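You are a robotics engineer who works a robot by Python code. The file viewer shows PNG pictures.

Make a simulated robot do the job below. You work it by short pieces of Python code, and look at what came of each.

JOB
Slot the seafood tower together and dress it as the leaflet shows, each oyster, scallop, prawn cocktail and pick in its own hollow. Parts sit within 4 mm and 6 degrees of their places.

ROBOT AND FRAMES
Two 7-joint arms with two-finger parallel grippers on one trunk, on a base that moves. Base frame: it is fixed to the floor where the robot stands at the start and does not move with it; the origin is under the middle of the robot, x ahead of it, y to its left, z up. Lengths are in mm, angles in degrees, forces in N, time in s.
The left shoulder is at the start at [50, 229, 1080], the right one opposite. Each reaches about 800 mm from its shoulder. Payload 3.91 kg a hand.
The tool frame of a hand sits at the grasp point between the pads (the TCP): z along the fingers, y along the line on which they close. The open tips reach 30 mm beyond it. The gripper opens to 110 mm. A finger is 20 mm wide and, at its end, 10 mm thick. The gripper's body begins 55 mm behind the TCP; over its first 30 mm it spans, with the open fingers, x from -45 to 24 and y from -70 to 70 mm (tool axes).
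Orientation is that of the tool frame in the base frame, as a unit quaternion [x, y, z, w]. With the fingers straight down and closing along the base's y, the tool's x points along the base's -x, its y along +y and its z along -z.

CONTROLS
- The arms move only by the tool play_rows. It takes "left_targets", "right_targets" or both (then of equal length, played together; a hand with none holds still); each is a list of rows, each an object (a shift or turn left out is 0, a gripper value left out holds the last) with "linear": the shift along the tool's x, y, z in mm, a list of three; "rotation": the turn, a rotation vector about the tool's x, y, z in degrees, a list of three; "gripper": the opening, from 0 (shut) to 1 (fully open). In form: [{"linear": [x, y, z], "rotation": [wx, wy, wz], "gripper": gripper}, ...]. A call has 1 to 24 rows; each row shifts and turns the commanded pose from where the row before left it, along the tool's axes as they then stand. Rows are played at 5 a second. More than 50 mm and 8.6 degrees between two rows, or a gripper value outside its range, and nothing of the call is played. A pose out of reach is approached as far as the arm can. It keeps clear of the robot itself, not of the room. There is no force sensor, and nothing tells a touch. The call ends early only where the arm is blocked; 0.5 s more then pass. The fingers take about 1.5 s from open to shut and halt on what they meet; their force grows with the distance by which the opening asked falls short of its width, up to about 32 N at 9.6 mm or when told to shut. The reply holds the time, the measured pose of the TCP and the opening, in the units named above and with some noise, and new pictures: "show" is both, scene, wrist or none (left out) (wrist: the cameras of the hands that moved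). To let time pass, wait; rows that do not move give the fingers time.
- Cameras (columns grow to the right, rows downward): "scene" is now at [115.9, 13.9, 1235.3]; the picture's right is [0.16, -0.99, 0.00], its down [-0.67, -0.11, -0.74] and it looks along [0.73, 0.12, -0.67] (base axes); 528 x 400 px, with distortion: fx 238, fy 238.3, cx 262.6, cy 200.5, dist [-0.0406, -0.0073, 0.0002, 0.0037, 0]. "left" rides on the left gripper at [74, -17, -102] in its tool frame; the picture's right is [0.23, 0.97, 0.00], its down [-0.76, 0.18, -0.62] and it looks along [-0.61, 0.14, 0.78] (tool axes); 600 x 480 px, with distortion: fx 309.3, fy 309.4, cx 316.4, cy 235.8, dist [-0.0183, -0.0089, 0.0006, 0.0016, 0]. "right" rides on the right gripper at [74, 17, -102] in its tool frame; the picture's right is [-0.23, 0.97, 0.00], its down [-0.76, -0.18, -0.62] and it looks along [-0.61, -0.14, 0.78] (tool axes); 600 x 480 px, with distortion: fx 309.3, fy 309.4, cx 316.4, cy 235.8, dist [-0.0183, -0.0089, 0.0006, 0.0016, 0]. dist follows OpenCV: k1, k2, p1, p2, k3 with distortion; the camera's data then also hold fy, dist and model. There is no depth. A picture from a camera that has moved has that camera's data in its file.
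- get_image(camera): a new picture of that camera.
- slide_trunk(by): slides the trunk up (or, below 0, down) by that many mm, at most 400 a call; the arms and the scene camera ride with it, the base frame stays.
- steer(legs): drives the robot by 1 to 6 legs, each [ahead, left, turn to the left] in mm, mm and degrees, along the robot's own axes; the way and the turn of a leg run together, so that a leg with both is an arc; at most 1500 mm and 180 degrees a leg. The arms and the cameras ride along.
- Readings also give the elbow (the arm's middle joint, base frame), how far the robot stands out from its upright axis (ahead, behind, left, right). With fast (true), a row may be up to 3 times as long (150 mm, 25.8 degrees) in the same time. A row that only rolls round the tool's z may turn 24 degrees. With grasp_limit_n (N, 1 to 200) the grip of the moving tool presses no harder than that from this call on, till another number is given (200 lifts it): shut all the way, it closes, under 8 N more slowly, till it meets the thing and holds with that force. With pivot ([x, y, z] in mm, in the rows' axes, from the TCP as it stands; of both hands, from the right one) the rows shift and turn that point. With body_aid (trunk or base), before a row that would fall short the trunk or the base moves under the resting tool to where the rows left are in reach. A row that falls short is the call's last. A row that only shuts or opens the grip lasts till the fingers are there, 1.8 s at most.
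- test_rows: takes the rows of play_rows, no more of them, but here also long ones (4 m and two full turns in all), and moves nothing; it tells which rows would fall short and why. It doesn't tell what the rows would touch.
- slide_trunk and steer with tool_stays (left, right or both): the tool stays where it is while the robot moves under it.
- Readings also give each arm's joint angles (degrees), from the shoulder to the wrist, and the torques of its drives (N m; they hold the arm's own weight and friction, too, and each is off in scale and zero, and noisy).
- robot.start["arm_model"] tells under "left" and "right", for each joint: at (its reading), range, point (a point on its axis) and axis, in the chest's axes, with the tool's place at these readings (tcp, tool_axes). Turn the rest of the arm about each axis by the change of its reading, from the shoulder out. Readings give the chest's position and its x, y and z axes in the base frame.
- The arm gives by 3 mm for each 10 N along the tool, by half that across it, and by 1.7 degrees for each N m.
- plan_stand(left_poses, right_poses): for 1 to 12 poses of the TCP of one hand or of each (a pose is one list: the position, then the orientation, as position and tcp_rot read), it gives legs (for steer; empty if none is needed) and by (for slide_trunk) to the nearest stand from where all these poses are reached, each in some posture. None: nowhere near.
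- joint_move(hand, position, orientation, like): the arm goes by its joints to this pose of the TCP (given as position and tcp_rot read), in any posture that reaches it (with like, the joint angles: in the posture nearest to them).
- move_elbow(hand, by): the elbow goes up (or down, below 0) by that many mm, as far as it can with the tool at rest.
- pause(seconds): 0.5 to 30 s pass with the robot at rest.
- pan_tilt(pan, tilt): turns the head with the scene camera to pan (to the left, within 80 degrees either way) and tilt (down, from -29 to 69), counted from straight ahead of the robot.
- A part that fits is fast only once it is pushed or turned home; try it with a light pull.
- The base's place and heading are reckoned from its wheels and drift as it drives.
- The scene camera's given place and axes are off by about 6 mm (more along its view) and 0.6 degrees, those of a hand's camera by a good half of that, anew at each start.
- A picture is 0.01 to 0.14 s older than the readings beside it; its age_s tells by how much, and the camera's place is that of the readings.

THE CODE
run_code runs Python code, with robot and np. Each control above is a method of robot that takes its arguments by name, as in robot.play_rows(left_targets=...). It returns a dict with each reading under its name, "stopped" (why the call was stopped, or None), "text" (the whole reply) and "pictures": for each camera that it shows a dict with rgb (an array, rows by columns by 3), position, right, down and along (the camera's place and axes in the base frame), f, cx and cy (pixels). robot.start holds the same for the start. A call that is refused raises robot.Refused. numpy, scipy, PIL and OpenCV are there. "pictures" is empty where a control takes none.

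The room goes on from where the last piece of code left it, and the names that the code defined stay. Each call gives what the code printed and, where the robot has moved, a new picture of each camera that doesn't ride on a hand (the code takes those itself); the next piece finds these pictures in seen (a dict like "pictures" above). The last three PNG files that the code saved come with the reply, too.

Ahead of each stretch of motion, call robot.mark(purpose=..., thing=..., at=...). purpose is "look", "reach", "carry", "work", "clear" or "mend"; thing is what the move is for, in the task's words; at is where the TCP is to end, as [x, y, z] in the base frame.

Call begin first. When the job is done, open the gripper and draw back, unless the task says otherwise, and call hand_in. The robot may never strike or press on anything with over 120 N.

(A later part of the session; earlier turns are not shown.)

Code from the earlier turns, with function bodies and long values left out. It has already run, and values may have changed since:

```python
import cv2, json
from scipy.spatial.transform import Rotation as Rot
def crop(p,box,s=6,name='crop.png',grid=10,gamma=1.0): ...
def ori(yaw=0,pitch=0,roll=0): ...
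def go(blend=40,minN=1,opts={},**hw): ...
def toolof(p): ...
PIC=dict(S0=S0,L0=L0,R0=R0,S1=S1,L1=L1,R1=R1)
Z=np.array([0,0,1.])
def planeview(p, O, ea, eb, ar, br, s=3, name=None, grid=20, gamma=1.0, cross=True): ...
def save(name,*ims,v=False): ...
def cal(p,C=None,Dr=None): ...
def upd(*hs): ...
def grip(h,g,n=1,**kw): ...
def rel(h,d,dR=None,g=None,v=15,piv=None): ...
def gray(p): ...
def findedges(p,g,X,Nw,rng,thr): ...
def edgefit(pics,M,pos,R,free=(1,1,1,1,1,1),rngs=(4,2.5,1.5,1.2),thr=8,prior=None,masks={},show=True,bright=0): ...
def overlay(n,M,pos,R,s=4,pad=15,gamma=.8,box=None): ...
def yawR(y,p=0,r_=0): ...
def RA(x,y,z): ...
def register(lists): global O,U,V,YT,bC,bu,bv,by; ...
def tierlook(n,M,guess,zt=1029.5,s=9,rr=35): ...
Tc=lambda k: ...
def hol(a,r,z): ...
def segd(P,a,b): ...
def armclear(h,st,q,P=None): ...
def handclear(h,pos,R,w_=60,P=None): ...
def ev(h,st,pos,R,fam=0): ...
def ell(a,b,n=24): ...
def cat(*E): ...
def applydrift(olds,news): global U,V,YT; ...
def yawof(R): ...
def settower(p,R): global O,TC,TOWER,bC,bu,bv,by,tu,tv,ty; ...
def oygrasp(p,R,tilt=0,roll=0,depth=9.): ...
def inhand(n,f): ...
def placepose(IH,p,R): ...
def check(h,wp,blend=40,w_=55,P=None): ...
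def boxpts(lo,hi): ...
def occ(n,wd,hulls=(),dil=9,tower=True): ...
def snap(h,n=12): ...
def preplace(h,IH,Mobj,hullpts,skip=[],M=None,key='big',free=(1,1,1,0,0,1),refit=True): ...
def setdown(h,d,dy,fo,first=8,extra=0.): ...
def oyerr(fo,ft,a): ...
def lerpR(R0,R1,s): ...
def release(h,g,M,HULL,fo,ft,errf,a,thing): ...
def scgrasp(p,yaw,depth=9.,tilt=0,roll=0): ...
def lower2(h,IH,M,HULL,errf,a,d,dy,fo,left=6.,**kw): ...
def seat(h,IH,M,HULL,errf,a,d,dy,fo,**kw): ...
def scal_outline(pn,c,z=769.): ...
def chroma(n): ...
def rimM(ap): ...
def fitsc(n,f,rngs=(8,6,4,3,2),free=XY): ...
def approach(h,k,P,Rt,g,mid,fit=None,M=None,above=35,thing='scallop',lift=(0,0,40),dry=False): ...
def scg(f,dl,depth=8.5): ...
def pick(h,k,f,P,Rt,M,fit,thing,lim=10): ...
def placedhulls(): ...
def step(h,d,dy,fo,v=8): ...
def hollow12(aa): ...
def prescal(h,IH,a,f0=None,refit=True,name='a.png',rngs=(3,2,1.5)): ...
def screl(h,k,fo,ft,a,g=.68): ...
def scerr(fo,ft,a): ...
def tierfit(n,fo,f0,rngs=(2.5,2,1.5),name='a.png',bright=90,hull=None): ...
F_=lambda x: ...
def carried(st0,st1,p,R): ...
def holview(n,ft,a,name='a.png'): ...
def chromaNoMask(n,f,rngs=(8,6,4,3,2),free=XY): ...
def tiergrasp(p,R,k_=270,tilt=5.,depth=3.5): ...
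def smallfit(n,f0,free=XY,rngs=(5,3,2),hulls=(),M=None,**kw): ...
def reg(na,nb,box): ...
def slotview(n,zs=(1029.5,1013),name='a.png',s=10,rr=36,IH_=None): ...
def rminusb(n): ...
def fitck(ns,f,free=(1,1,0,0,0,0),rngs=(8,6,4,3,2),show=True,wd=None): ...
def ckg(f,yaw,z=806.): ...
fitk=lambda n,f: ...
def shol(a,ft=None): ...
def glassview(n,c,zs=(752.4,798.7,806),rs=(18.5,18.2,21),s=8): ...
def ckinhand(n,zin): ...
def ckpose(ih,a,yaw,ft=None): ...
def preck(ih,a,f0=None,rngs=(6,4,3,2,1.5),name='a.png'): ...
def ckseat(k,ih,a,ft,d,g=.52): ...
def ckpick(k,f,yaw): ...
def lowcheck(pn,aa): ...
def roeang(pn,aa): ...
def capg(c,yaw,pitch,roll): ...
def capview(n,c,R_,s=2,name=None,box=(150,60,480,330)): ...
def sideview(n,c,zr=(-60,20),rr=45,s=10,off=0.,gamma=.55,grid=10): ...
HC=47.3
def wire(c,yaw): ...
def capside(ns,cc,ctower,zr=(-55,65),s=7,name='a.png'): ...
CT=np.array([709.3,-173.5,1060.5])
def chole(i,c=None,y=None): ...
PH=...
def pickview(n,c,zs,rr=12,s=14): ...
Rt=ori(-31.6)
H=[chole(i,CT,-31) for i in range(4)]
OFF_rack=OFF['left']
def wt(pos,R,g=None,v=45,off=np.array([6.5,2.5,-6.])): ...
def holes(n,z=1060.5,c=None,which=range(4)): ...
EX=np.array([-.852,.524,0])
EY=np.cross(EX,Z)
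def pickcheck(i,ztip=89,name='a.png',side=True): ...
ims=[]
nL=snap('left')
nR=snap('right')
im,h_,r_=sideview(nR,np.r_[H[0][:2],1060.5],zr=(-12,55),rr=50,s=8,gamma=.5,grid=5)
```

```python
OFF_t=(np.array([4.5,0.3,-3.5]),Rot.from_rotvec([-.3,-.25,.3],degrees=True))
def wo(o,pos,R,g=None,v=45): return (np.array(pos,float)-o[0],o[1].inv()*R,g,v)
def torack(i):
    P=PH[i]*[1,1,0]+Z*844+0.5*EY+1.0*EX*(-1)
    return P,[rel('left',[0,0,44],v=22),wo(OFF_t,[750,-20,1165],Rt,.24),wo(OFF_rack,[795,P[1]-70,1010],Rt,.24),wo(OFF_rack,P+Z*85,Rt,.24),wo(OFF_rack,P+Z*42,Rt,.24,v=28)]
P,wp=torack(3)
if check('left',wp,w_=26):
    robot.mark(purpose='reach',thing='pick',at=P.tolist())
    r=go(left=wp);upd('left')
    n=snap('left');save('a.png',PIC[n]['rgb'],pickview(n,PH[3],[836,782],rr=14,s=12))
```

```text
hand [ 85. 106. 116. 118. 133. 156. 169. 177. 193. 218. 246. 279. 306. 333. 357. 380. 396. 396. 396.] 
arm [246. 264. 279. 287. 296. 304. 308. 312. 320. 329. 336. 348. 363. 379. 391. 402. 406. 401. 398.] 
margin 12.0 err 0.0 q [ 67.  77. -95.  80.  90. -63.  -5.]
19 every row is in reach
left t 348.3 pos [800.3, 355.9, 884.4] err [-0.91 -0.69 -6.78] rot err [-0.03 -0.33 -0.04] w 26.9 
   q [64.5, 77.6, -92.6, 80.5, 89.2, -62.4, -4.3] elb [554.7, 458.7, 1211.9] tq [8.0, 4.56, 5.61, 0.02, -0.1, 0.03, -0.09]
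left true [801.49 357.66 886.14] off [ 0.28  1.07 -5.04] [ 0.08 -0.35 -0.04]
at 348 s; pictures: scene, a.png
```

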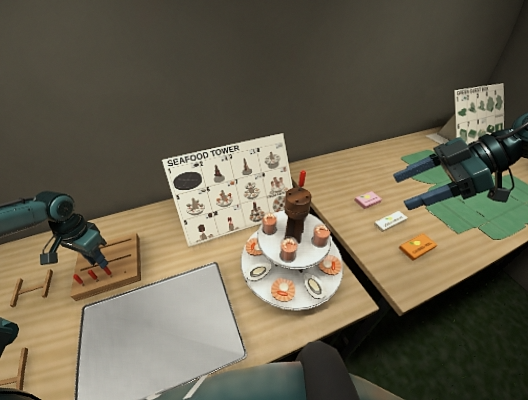

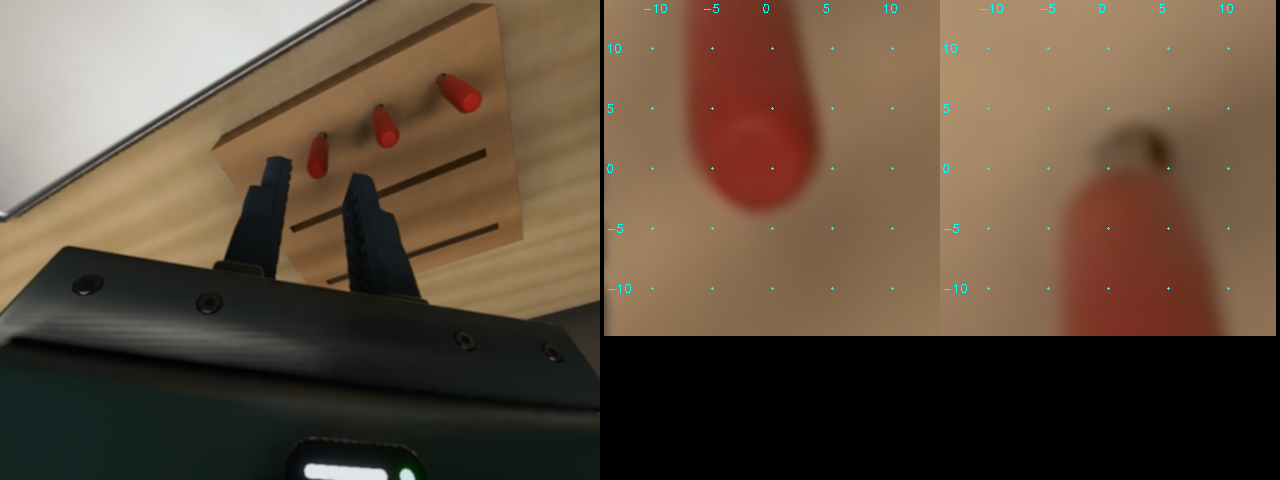

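```python
r=go(left=[rel('left',[3.6,0.8,-14],v=10),rel('left',[3.6,0.8,-42.5],v=10)],blend=6);upd('left')
n=snap('left');save('a.png',crop(PIC[n],(240,80,420,260),s=3,name=None,gamma=.7),pickview(n,None,[836,794,782],rr=14,s=12))
```

```text
left t 349.7 pos [809.7, 357.1, 843.0] err [ 4.89 -0.29 -5.68] rot err [ 0.   -0.22  0.1 ] w 26.9 
   q [60.0, 72.2, -93.1, 72.7, 90.8, -57.4, -7.0] elb [574.2, 443.5, 1197.9] tq [8.88, 5.16, 5.26, -0.24, -0.08, 0.02, -0.11]
left true [809.98 357.51 844.99] off [ 5.17  0.12 -3.7 ] [ 0.01 -0.45  0.01]
at 350 s; pictures: scene, a.png
```

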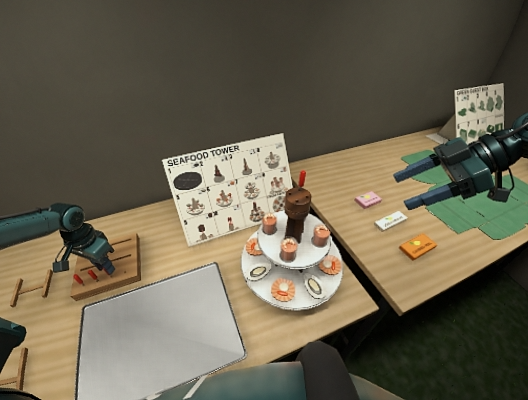

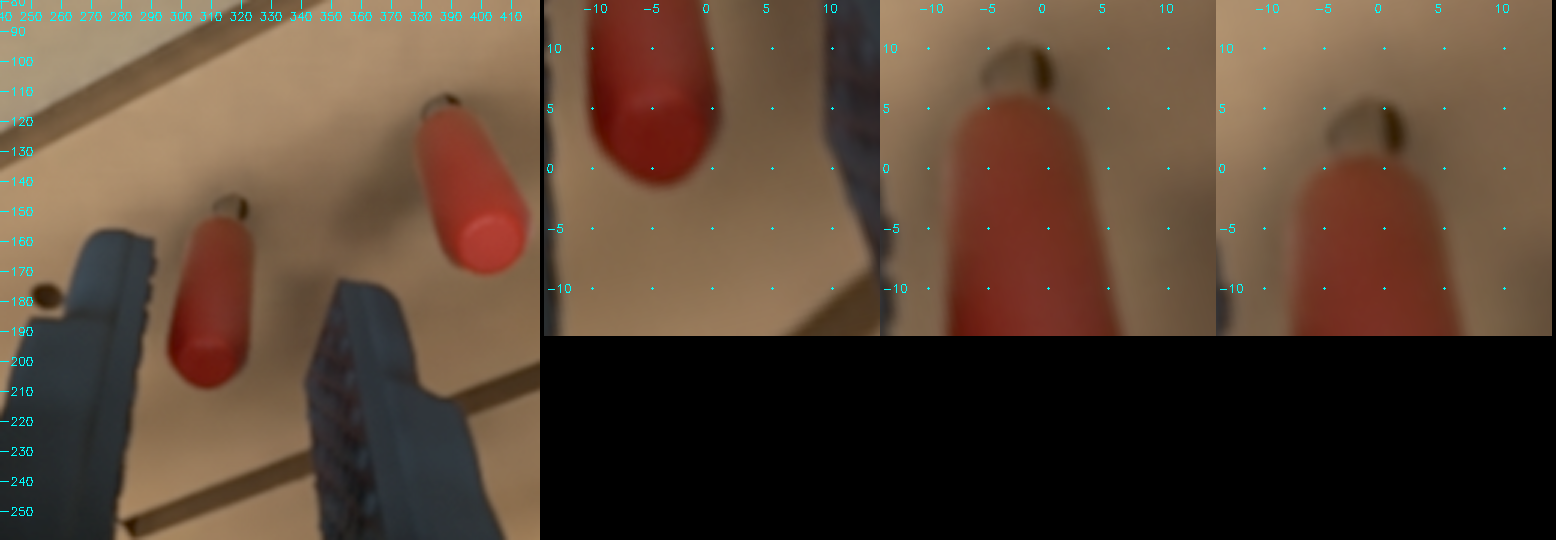

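```python
r=grip('left',0,grasp_limit_n=10)
n=snap('left');t,R=toolof(PIC[n]);print(t)
save('a.png',crop(PIC[n],(240,80,420,260),s=3,name=None,gamma=.7),pickview(n,None,[836,794,782],rr=10,s=16))
```

```text
left t 351.3 pos [809.6, 356.9, 843.0] err [ 4.79 -0.49 -5.68] rot err [ 0.   -0.22  0.1 ] w 11.2 
   q [59.9, 72.2, -93.1, 72.7, 90.8, -57.4, -7.0] elb [574.2, 443.5, 1197.9] tq [8.95, 5.27, 5.23, -0.35, -0.05, -0.06, -0.14]
[810.   357.27 845.01]
at 351 s; pictures: scene, a.png
```

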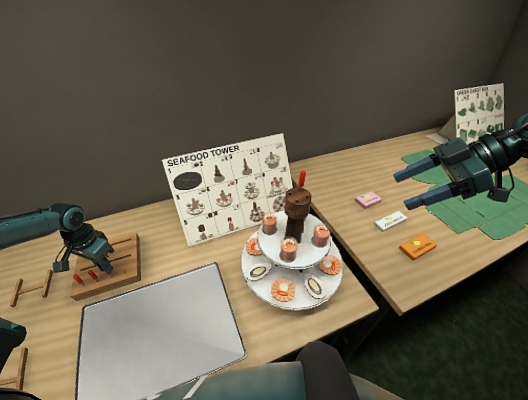

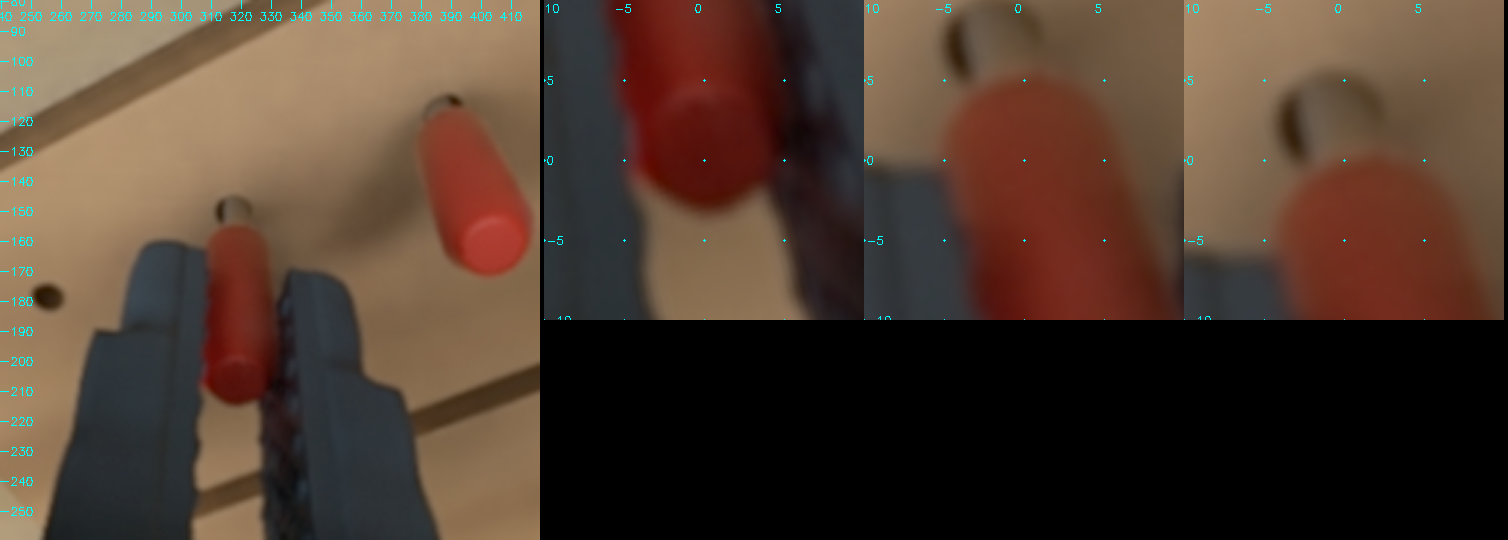

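```python
HM={0:np.array([726.8,-183.6,1060.5]),1:np.array([719.9,-157.0,1060.5]),2:np.array([693.4,-164.1,1060.5]),3:np.array([700.3,-190.6,1060.5])}
OFF_t=(np.array([5.2,0.4,-2.8]),Rot.from_rotvec([-.3,-.25,.3],degrees=True))
R1=ori(-56)
hov=HM[1]*[1,1,0]+Z*1161-R1.apply([2.2,0,0])
wp=[rel('left',[0,0,20],v=12),rel('left',[0,0,70],v=25),wo(OFF_t,[785,250,1060],ori(-38)),wo(OFF_t,[742,-20,1172],ori(-52)),wo(OFF_t,hov+[0,6,11],R1,v=35),wo(OFF_t,hov,R1,v=12)]
ok=check('left',wp,blend=40,w_=11);print(ok)
if ok:
    robot.mark(purpose='carry',thing='pick',at=[float(hov[0]),float(hov[1]),1124.])
    r=go(left=wp,blend=40)
def pickcheck(i,ztip=91,name='a.png',fix=None):
    nL=snap('left');t,R=toolof(PIC[nL]);Hm=holes(nL,which=[j for j in range(4) if j not in FULL]);zt=t[2]
    ex=R.apply([1,0,0]);ex[2]=0;ex/=np.linalg.norm(ex);ey=np.cross(ex,Z)
    h=Hm[i] if fix is None else fix
    print(nL,'tcp',t.round(1),'axis rel hole (ey,ex)',((t+R.apply(Z)*(t[2]-1060.5)-h)@np.c_[ey,ex]).round(1),'ex',ex.round(2),'ey',ey.round(2))
    a=pickview(nL,h,[zt-9,zt-51,max(zt-ztip,1060.5),1060.5],rr=10,s=14)
    nR=snap('right');im,h_,r_=sideview(nR,np.r_[h[:2],1060.5],zr=(-12,70),rr=45,s=8,gamma=.5,grid=5);print('side right =',r_.round(2))
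    save(name,a,np.hstack([im,cv2.resize(crop(PIC[nL],(260,20,400,250),s=4,name=None,gamma=.7),None,fx=im.shape[0]/920,fy=im.shape[0]/920)[:im.shape[0]]]),v=True);return nL,nR,ex,ey
FULL=[0]
nL,nR,ex,ey=pickcheck(1)
```

```text
hand [398. 398. 398. 396. 378. 356. 338. 324. 304. 274. 243. 216. 196. 184. 171. 150. 132. 120. 117. 110. 106.] 
arm [392. 394. 399. 403. 397. 387. 383. 380. 372. 358. 348. 336. 325. 317. 312. 305. 296. 288. 281. 273. 270.] 
margin 10.0 err 0.0 q [  98.   10.  -84.   68.   95. -100.   26.]
21 every row is in reach
True
left t 356.0 pos [718.1, -157.9, 1158.8] err [ 2.17  1.32 -5.  ] rot err [-0.1  -0.36  0.25] w 11.2 
   q [95.3, 10.9, -80.1, 69.3, 90.9, -102.1, 26.9] elb [660.0, 128.4, 1286.8] tq [17.14, 0.08, 6.12, 0.21, -0.05, 0.04, -0.1]
1 [ 718.8 -156.4 1060.5] dia 6.1
2 [ 692.4 -163.3 1060.5] dia 6.6
3 [ 699.  -189.8 1060.5] dia 6.4
L185 tcp [ 718.5 -157.6 1159.4] axis rel hole (ey,ex) [-0.5 -1. ] ex [-0.56  0.83  0.  ] ey [ 0.83  0.56 -0.  ]
side right = [ 0.9  -0.45  0.  ]
at 356 s; pictures: scene, a.png
```

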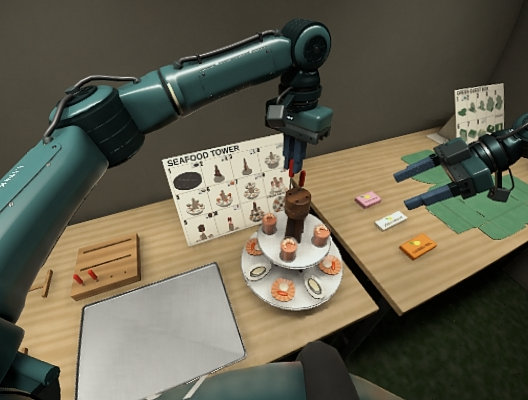

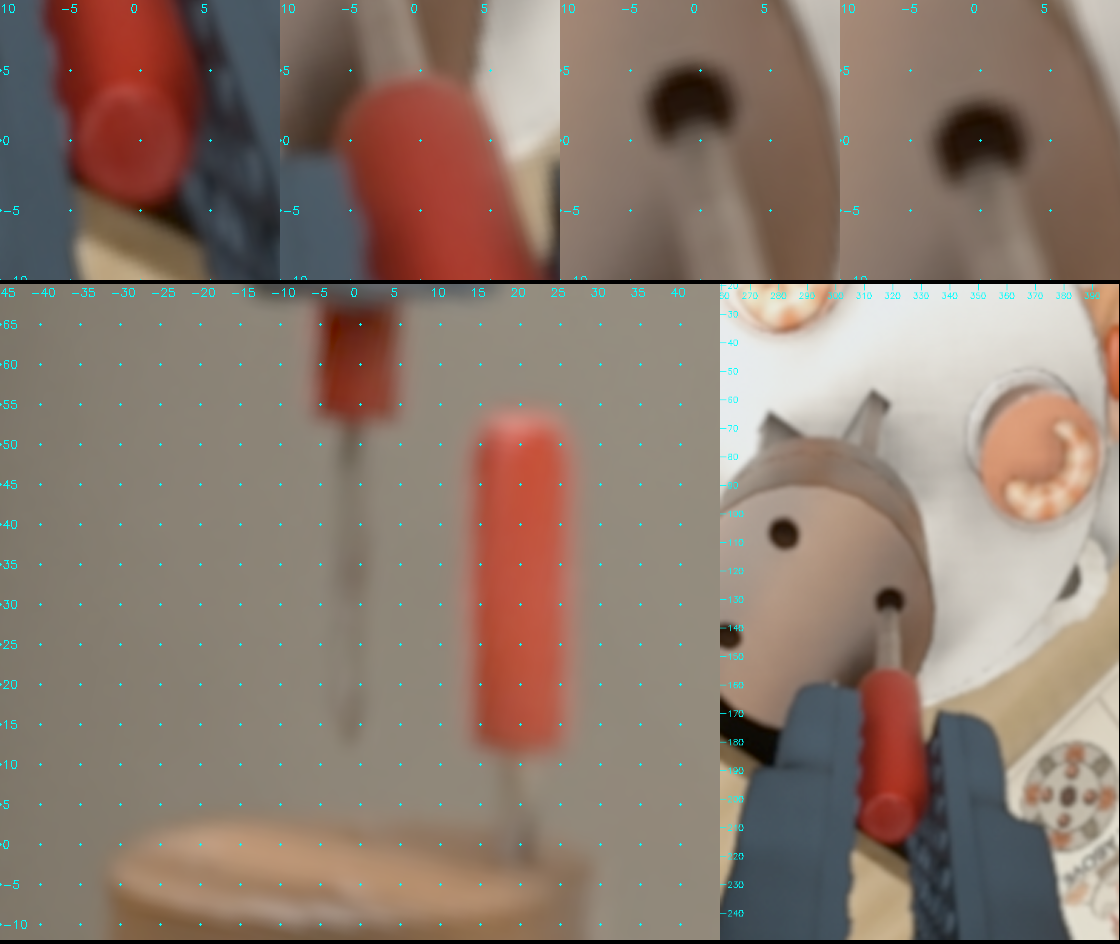

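```python
r=go(left=[rel('left',-14*Z,v=7),rel('left',-36.3*Z,v=8)],blend=2)
nL=snap('left');nR=snap('right')
im,h_,r_=sideview(nR,HM[1],zr=(-12,70),rr=45,s=8,gamma=.5,grid=5)
save('a.png',crop(PIC[nL],(220,60,400,240),s=4,name=None,gamma=.7),im)
```

```text
left t 357.8 pos [719.4, -159.1, 1124.1] err [ 3.47  0.12 -3.4 ] rot err [-0.31 -0.51  0.25] w 11.2 
   q [92.5, 11.7, -83.3, 70.8, 89.8, -97.6, 27.2] elb [661.8, 133.7, 1272.2] tq [16.43, -0.92, 6.02, -0.14, -0.02, -0.06, -0.16]
at 358 s; pictures: scene, a.png
```

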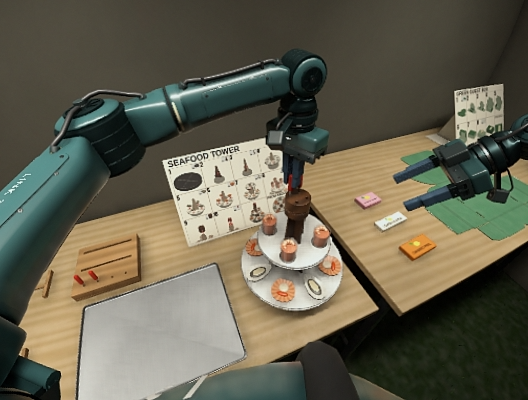

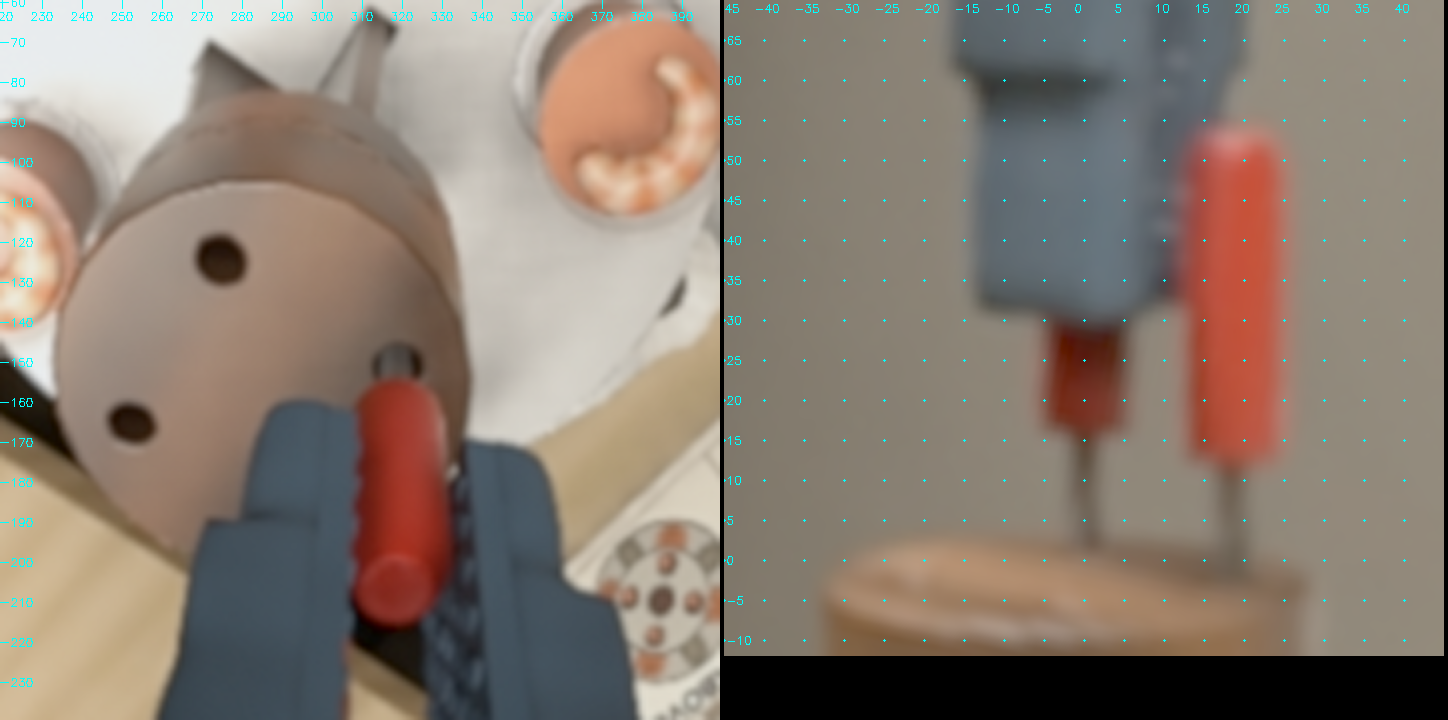

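```python
robot.mark(purpose='clear',thing='pick',at=[719.,-158.,1168.])
r=grip('left',0.21);FULL=[0,1]
nA=snap('left',n=4)
def torack(i,xo=0.,ymid=-45):
    P=PH[i]*[1,1,0]+Z*844+1.0*EY+(-0.9+xo)*EX
    return P,[rel('left',[0,0,44],v=22),wo(OFF_t,[745,-20,1165],ori(ymid),.24),wo(OFF_rack,[790,P[1]-75,1010],Rt,.24),wo(OFF_rack,P+Z*85,Rt,.24),wo(OFF_rack,P+Z*42,Rt,.24,v=28)]
P,wp=torack(2)
if check('left',wp,w_=26):
    robot.mark(purpose='reach',thing='pick',at=P.tolist())
    r=go(left=wp);upd('left')
    n=snap('left');nR=snap('right');im,h_,r_=sideview(nR,CT,zr=(-12,70),rr=45,s=5,gamma=.5,grid=5)
    save('a.png',PIC[n]['rgb'],pickview(n,PH[2],[836,782],rr=14,s=10),im)
```

```text
left t 358.3 pos [719.4, -159.1, 1124.0] err [ 3.47  0.12 -3.5 ] rot err [-0.31 -0.51  0.25] w 22.7 
   q [92.5, 11.7, -83.3, 70.7, 89.8, -97.6, 27.2] elb [661.8, 133.7, 1272.2] tq [16.45, -0.53, 6.1, -0.11, 0.0, -0.05, -0.11]
hand [ 81. 102. 113. 124. 146. 171. 176. 191. 214. 243. 275. 306. 336. 367. 392. 418. 435. 436. 436.] 
arm [247. 266. 282. 290. 301. 308. 312. 321. 334. 341. 353. 369. 388. 408. 422. 436. 443. 438. 436.] 
margin 13.0 err 0.0 q [ 68.  81. -98.  78.  93. -61. -11.]
19 every row is in reach
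left t 362.6 pos [798.8, 398.0, 885.4] err [ 2.67  1.31 -5.78] rot err [-0.33 -0.12 -0.04] w 26.2 
   q [62.3, 80.1, -92.1, 76.6, 92.8, -60.7, -11.7] elb [547.5, 468.3, 1219.8] tq [7.29, 4.94, 5.38, -0.7, -0.06, -0.01, -0.1]
left true [799.36 397.79 886.45] off [ 3.23  1.1  -4.73] [-0.28 -0.32  0.02]
at 363 s; pictures: scene, a.png
```

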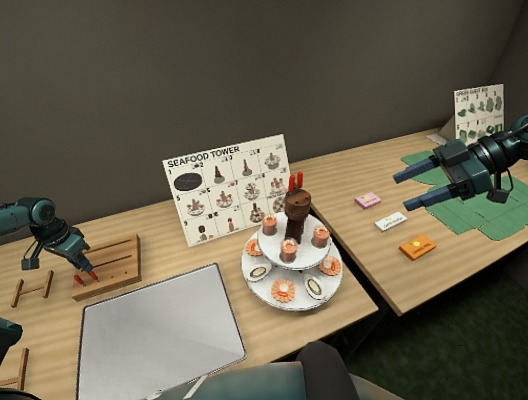

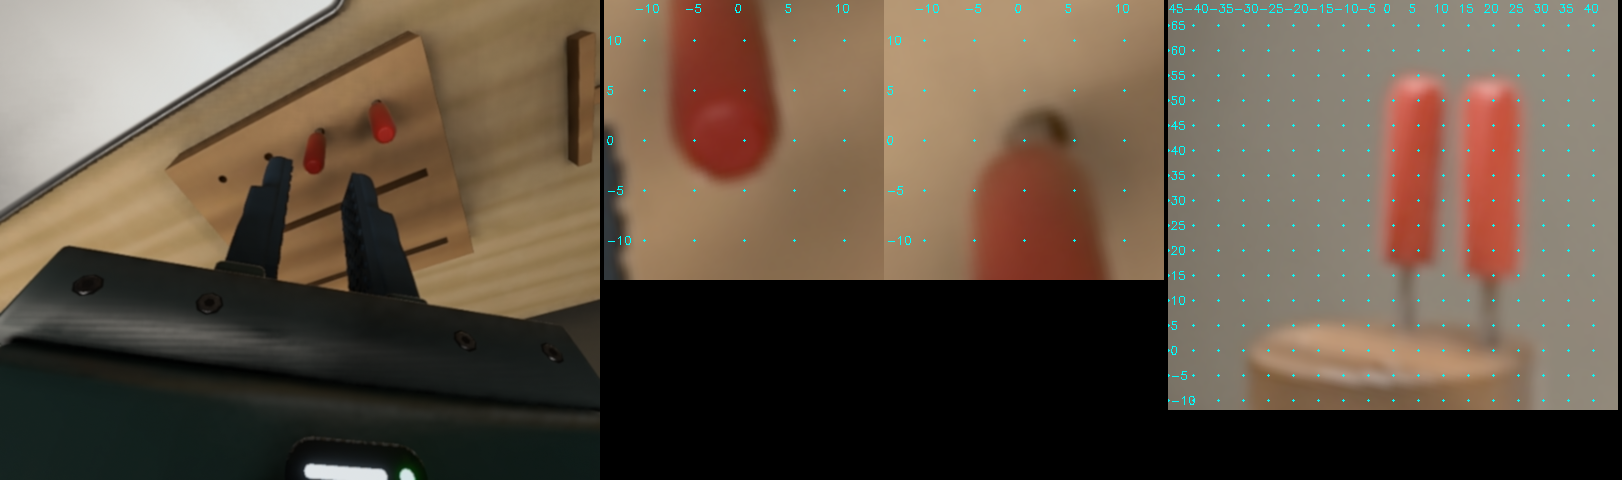

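```python
r=go(left=[rel('left',[-0.5,0.3,-42.5],v=10)])
n=snap('left',n=6);a=pickview(n,None,[836,782],rr=14,s=10)
red=lambda im:(im[...,0].astype(int)-im[...,1]>60)&(im[...,1]<95)
r=grip('left',0,grasp_limit_n=10)
n=snap('left');t,R=toolof(PIC[n]);print(t)
save('a.png',a,crop(PIC[n],(240,80,420,260),s=2,name=None,gamma=.7),pickview(n,None,[836,794,782],rr=10,s=14))
```

```text
left t 364.1 pos [796.8, 395.6, 841.2] err [ 1.17 -1.39 -7.48] rot err [-0.25 -0.26 -0.04] w 26.2 
   q [57.4, 75.6, -93.0, 71.1, 94.4, -55.1, -13.2] elb [561.3, 456.2, 1203.6] tq [7.88, 6.25, 5.02, -0.41, -0.09, 0.0, -0.11]
left t 365.7 pos [797.8, 396.7, 842.4] err [ 2.17 -0.29 -6.28] rot err [-0.14 -0.29 -0.04] w 11.1 
   q [57.4, 75.5, -92.9, 70.9, 94.2, -55.1, -13.2] elb [558.0, 455.6, 1201.6] tq [8.38, 5.77, 4.93, 0.13, 0.16, -0.1, -0.08]
[798.35 397.31 844.2 ]
at 366 s; pictures: scene, a.png
```

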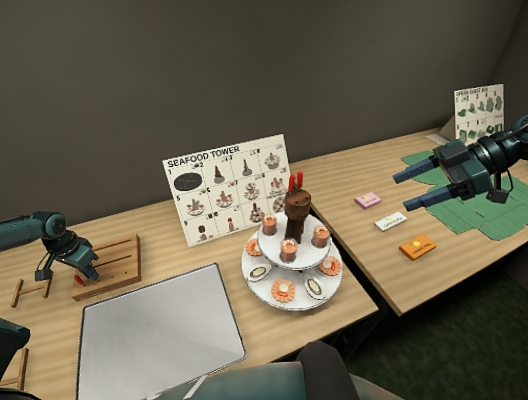

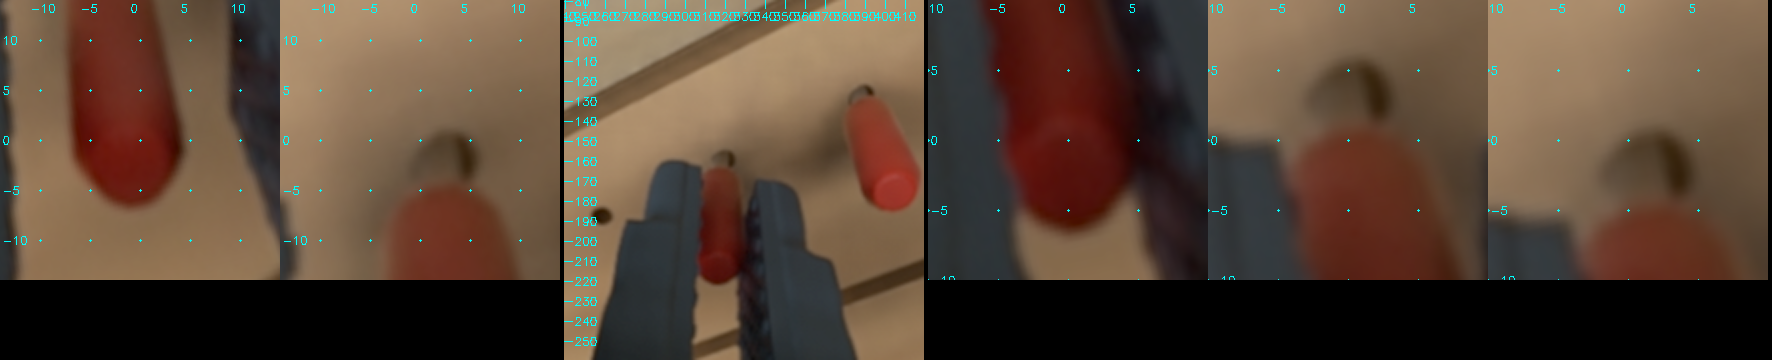

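```python
R3=ori(-15)
OFF_t=(np.array([4.2,0.9,-3.6]),Rot.from_rotvec([-.25,-.3,.3],degrees=True))
HM={i:HM[i]-[.6,-.3,0] for i in HM}
hov=HM[3]*[1,1,0]+Z*1160-R3.apply([-2.3,0,0])
wp=[rel('left',[0,0,20],v=12),rel('left',[0,0,70],v=25),wo(OFF_t,[765,280,1060],ori(-28)),wo(OFF_t,[700,-10,1172],ori(-20)),wo(OFF_t,[686,-160,1172],R3,v=38),wo(OFF_t,hov+[-1,3,9],R3,v=22),wo(OFF_t,hov,R3,v=10)]
ok=check('left',wp,blend=40,w_=11);print(ok)
if ok:
    robot.mark(purpose='carry',thing='pick',at=[float(hov[0]),float(hov[1]),1123.])
    r=go(left=wp,blend=40)
    nL,nR,ex,ey=pickcheck(3,ztip=88)
```

```text
hand [436. 436. 436. 434. 414. 390. 370. 353. 332. 305. 273. 244. 218. 200. 190. 167. 145. 128. 119. 117. 115. 109. 106.] 
arm [429. 431. 435. 439. 430. 418. 410. 405. 395. 379. 367. 356. 342. 331. 322. 314. 303. 294. 286. 280. 275. 269. 266.] 
margin 9.0 err 0.0 q [  98.    5.  -84.   65.   95. -100.   70.]
23 every row is in reach
True
left t 370.6 pos [696.8, -189.1, 1157.6] err [ 3.52  1.5  -6.  ] rot err [-0.12 -0.2  -0.21] w 11.1 
   q [96.9, 5.7, -83.7, 65.9, 93.5, -99.2, 69.5] elb [650.1, 104.2, 1301.4] tq [16.65, 0.14, 6.03, -0.08, -0.04, 0.05, -0.12]
2 [ 694.1 -162.3 1060.5] dia 6.3
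3 [ 700.8 -188.4 1060.5] dia 6.2
L194 tcp [ 699.8 -187.4 1158.1] axis rel hole (ey,ex) [0.8 1.3] ex [-0.96  0.27  0.  ] ey [ 0.27  0.96 -0.  ]
side right = [ 0.9  -0.44  0.  ]
at 371 s; pictures: scene, a.png
```

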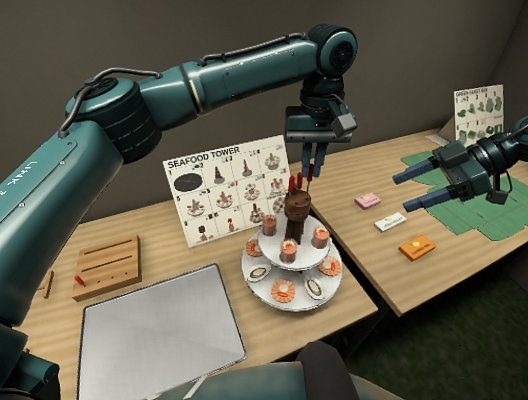

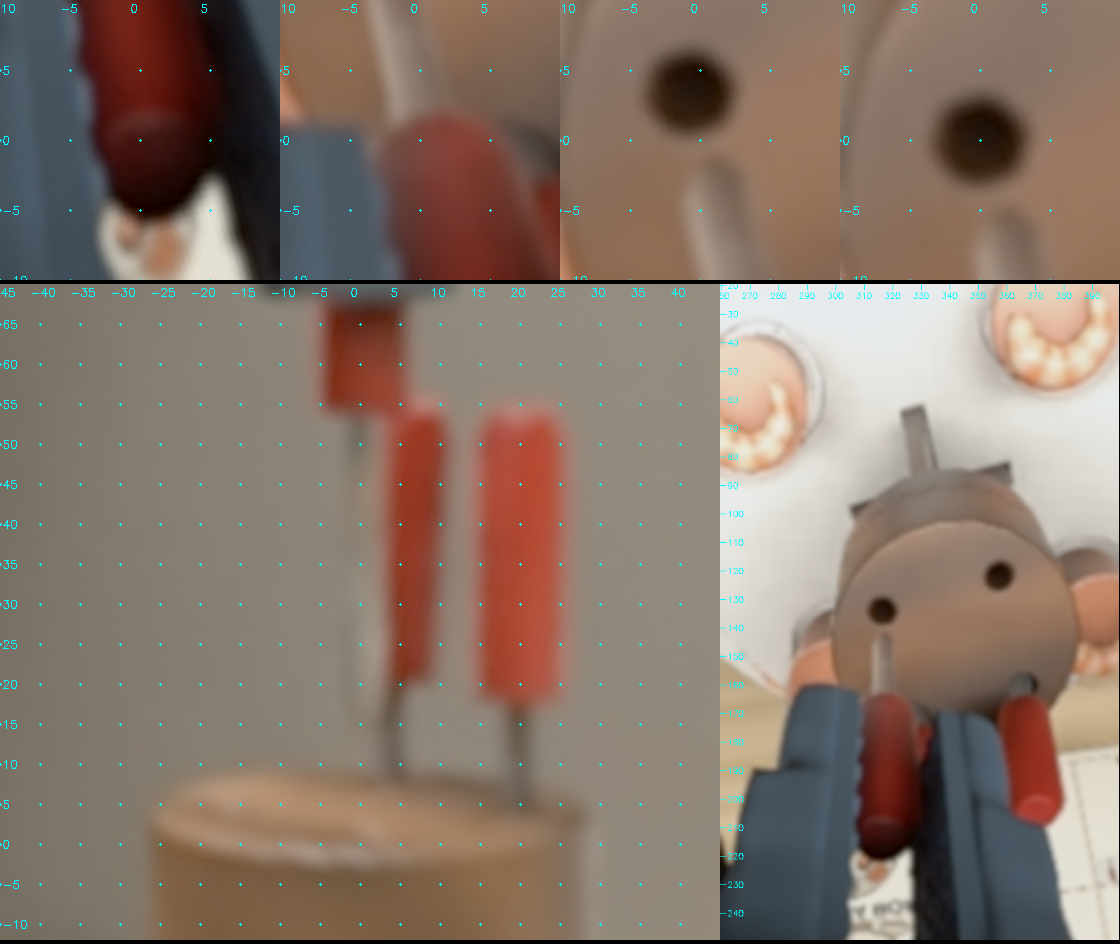

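```python
r=go(left=[rel('left',-0.5*ey+2.0*ex-9*Z,v=6)])
nL,nR,ex,ey=pickcheck(3,ztip=86,fix=None)
```

```text
left t 371.4 pos [695.0, -191.4, 1150.2] err [ 3.78 -0.85 -4.4 ] rot err [-0.25 -0.3   0.01] w 11.1 
   q [96.1, 5.7, -84.0, 66.8, 93.0, -98.4, 70.3] elb [652.6, 101.6, 1296.7] tq [16.21, 0.39, 5.92, -0.15, -0.02, -0.01, -0.1]
2 [ 693.8 -162.8 1060.5] dia 6.4
3 [ 700.1 -188.4 1060.5] dia 5.2
L196 tcp [ 696.  -190.3 1150.7] axis rel hole (ey,ex) [-2.9  3.2] ex [-0.96  0.26  0.  ] ey [ 0.26  0.96 -0.  ]
side right = [ 0.9  -0.44  0.  ]
at 371 s; pictures: scene, a.png
```

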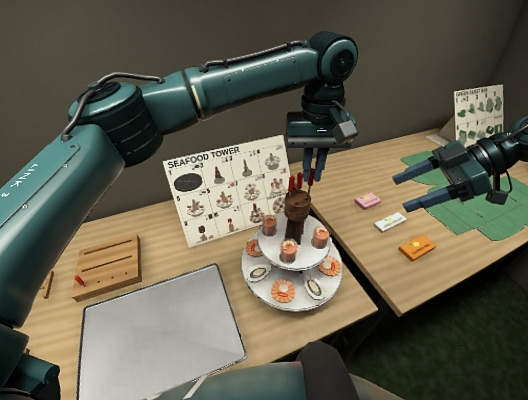

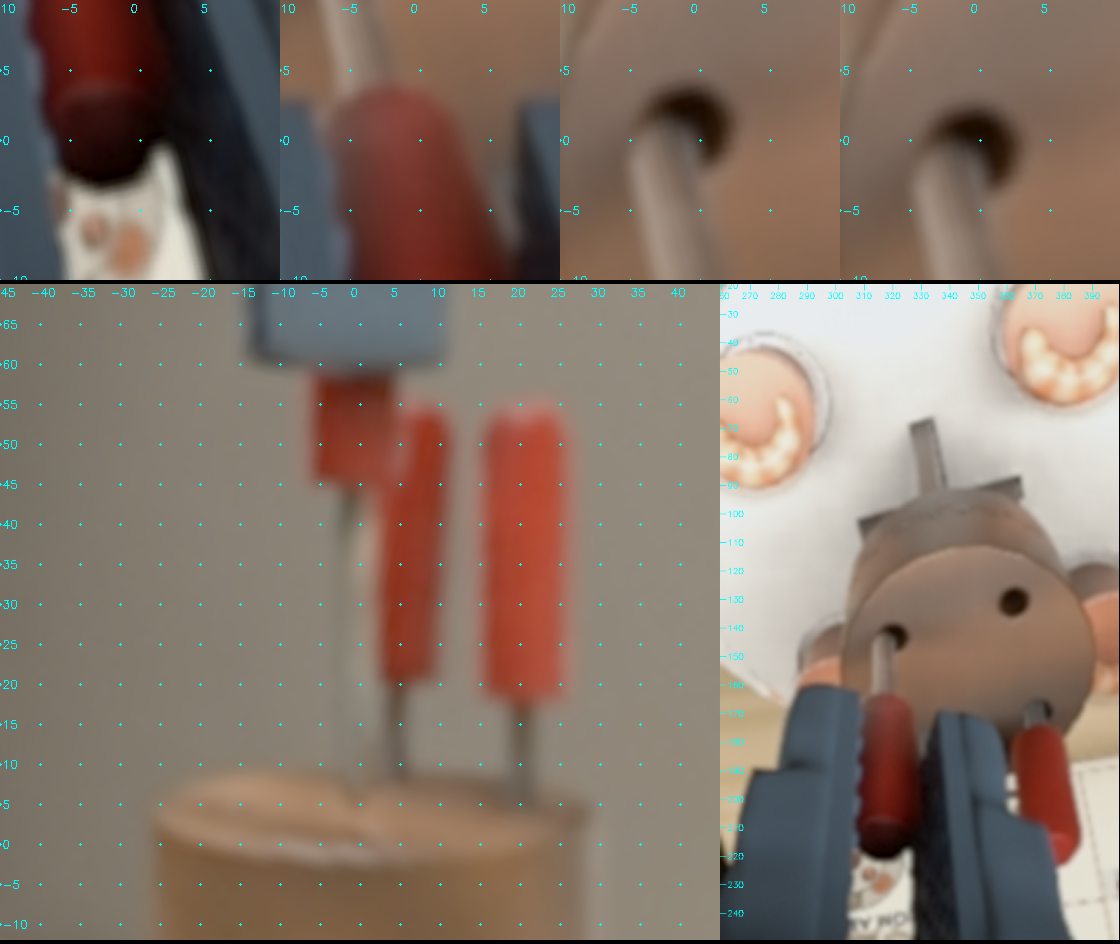

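```python
r=go(left=[rel('left',1.9*ey-1.5*Z,v=3)])
Hm2=holes(snap('left'),which=[2])
nL,nR,ex,ey=pickcheck(3,ztip=86,fix=Hm2[2]+[6.7,-26.2,0])
```

```text
left t 372.0 pos [696.1, -189.7, 1149.3] err [ 4.38 -0.98 -3.8 ] rot err [-0.25 -0.3  -0.1 ] w 11.1 
   q [95.9, 6.1, -84.0, 67.3, 92.9, -98.3, 70.4] elb [652.7, 106.0, 1291.4] tq [15.9, 0.19, 6.0, -0.19, -0.03, 0.0, -0.13]
2 [ 693.3 -162.7 1060.5] dia 6.3
2 [ 693.3 -162.7 1060.5] dia 6.3
3 [ 699.1 -188.7 1060.5] dia 4.7
L199 tcp [ 695.9 -188.6 1149.3] axis rel hole (ey,ex) [-0.8  3.9] ex [-0.96  0.26  0.  ] ey [ 0.26  0.96 -0.  ]
side right = [ 0.9  -0.44  0.  ]
at 372 s; pictures: scene, a.png
```

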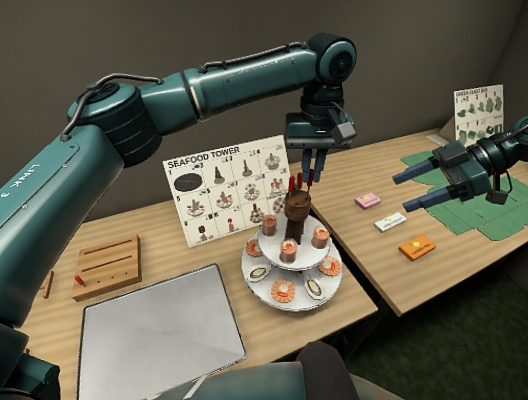

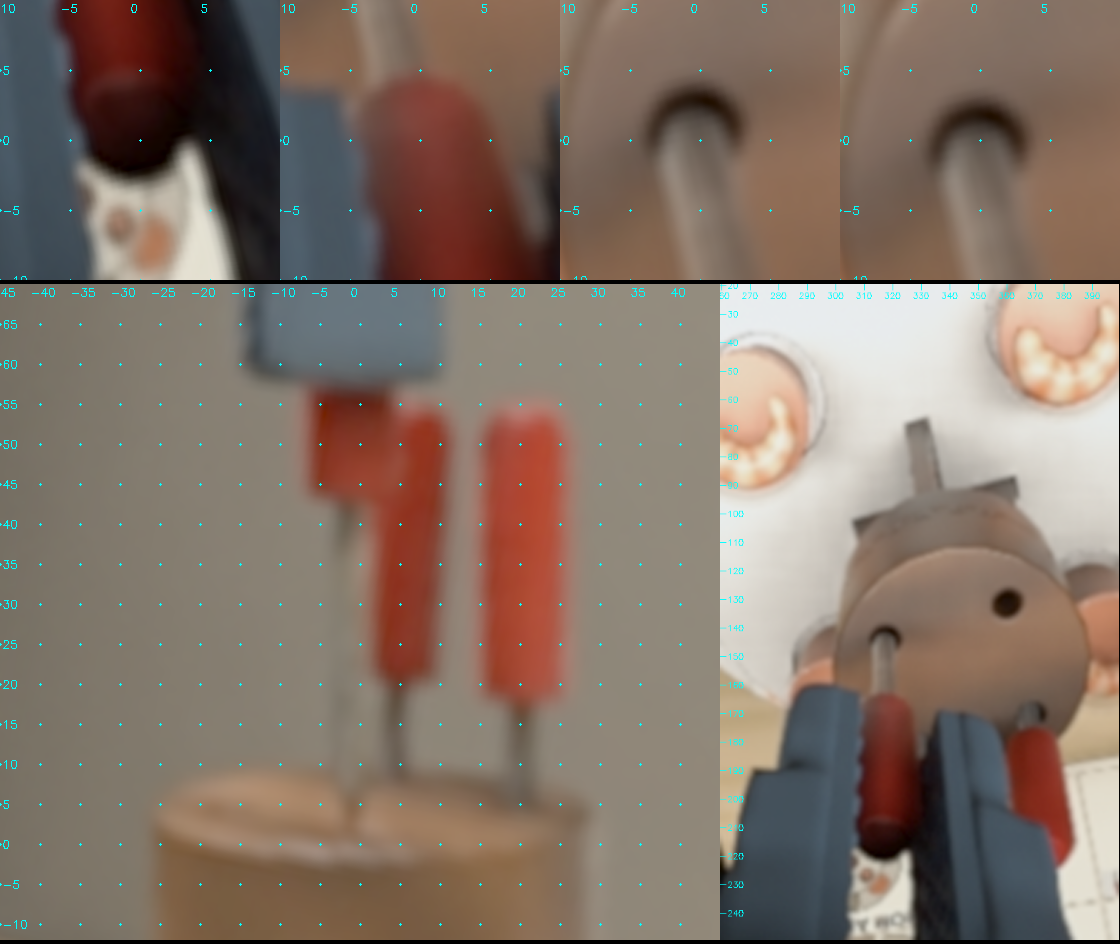

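```python
r=go(left=[rel('left',-0.3*ex-27*Z,v=7)])
nL=snap('left');nR=snap('right')
im,h_,r_=sideview(nR,HM[3],zr=(-12,70),rr=45,s=8,gamma=.5,grid=5)
save('a.png',crop(PIC[nL],(260,60,440,240),s=4,name=None,gamma=.7),im)
```

```text
left t 373.3 pos [696.9, -189.5, 1120.9] err [ 4.89 -0.7  -5.2 ] rot err [-0.14 -0.31 -0.1 ] w 11.1 
   q [93.2, 6.6, -85.0, 68.3, 91.0, -96.1, 70.5] elb [653.8, 107.5, 1279.0] tq [16.44, -0.92, 6.0, -0.35, -0.04, 0.01, -0.18]
at 373 s; pictures: scene, a.png
```

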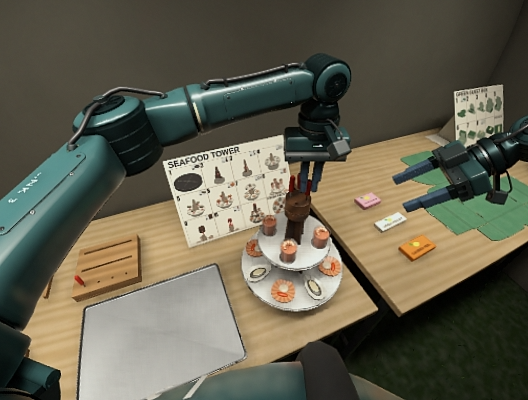

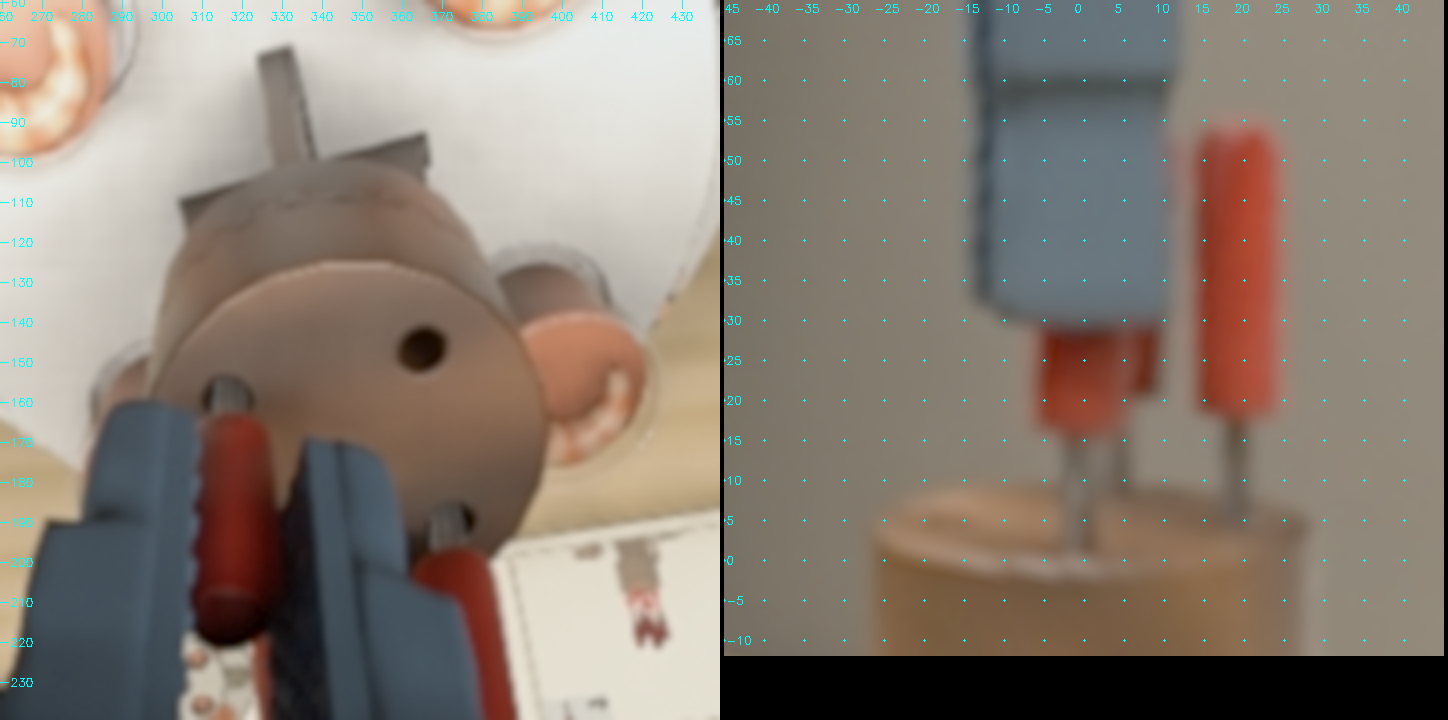

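```python
robot.mark(purpose='clear',thing='pick',at=[698.,-189.,1166.])
r=grip('left',0.2);FULL=[0,1,3]
P,wp=torack(1,xo=3.0,ymid=-22)
wp[0]=rel('left',[0,0,48],v=22)
if check('left',wp,w_=26):
    robot.mark(purpose='reach',thing='pick',at=P.tolist())
    r=go(left=wp);upd('left')
    n=snap('left');nR=snap('right');im,h_,r_=sideview(nR,CT,zr=(-12,70),rr=45,s=5,gamma=.5,grid=5)
    save('a.png',PIC[n]['rgb'],pickview(n,None,[836,782],rr=14,s=10),im)
```

```text
left t 373.9 pos [696.9, -189.6, 1120.9] err [ 4.89 -0.8  -5.2 ] rot err [-0.14 -0.31 -0.1 ] w 22.1 
   q [93.2, 6.6, -85.0, 68.2, 91.0, -96.1, 70.5] elb [653.8, 107.5, 1279.0] tq [16.31, -0.67, 6.18, -0.02, 0.01, -0.04, -0.14]
hand [ 80. 101. 115. 114. 124. 146. 170. 177. 193. 217. 245. 278. 313. 343. 374. 406. 433. 458. 475. 476. 476.] 
arm [243. 262. 278. 284. 291. 302. 309. 315. 325. 339. 349. 361. 378. 397. 419. 442. 458. 473. 481. 476. 474.] 
margin 14.0 err 0.0 q [  68.   83. -100.   74.   97.  -59.  -18.]
21 every row is in reach
left t 378.5 pos [789.4, 436.8, 886.0] err [ 1.27 -0.84 -5.18] rot err [-0.28 -0.37  0.21] w 27.2 
   q [62.0, 83.3, -93.5, 74.2, 96.3, -59.4, -18.0] elb [537.2, 480.1, 1225.9] tq [6.43, 5.79, 5.63, -0.93, -0.02, 0.05, -0.12]
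left true [791.47 437.24 886.28] off [ 3.34 -0.4  -4.91] [-0.21 -0.6   0.28]
at 379 s; pictures: scene, a.png
```

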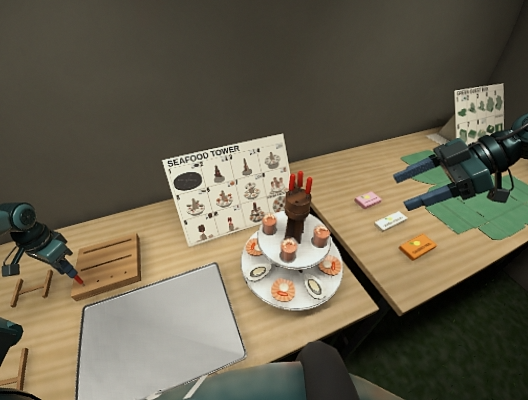

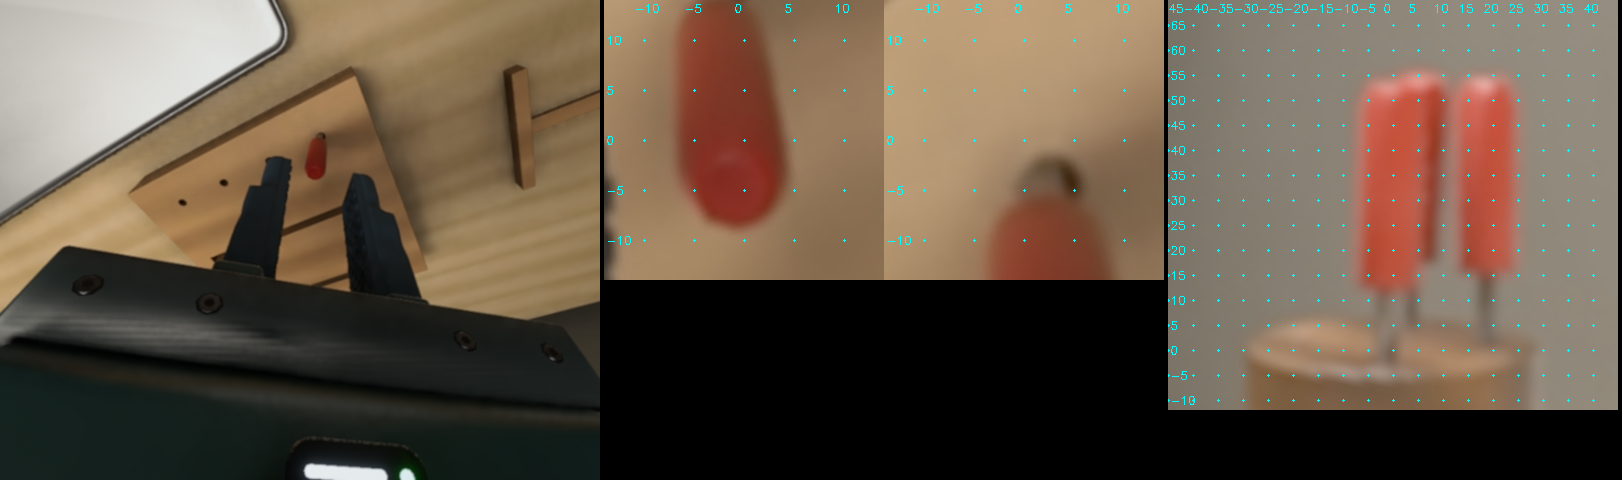

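```python
d=1.7*EY-0.8*EX
r=go(left=[rel('left',d-14*Z,v=10),rel('left',d-42.5*Z,v=10)],blend=6)
n=snap('left',n=6);save('a.png',crop(PIC[n],(240,80,420,260),s=2,name=None,gamma=.7),pickview(n,None,[836,782],rr=14,s=12))
```

```text
left t 380.1 pos [792.5, 438.3, 843.7] err [ 2.8  -0.37 -4.98] rot err [-0.14 -0.29  0.32] w 27.2 
   q [57.1, 78.2, -94.6, 67.4, 99.3, -53.9, -20.9] elb [550.5, 464.2, 1210.8] tq [7.03, 6.12, 4.68, -1.08, 0.06, 0.02, -0.16]
at 380 s; pictures: scene, a.png
```

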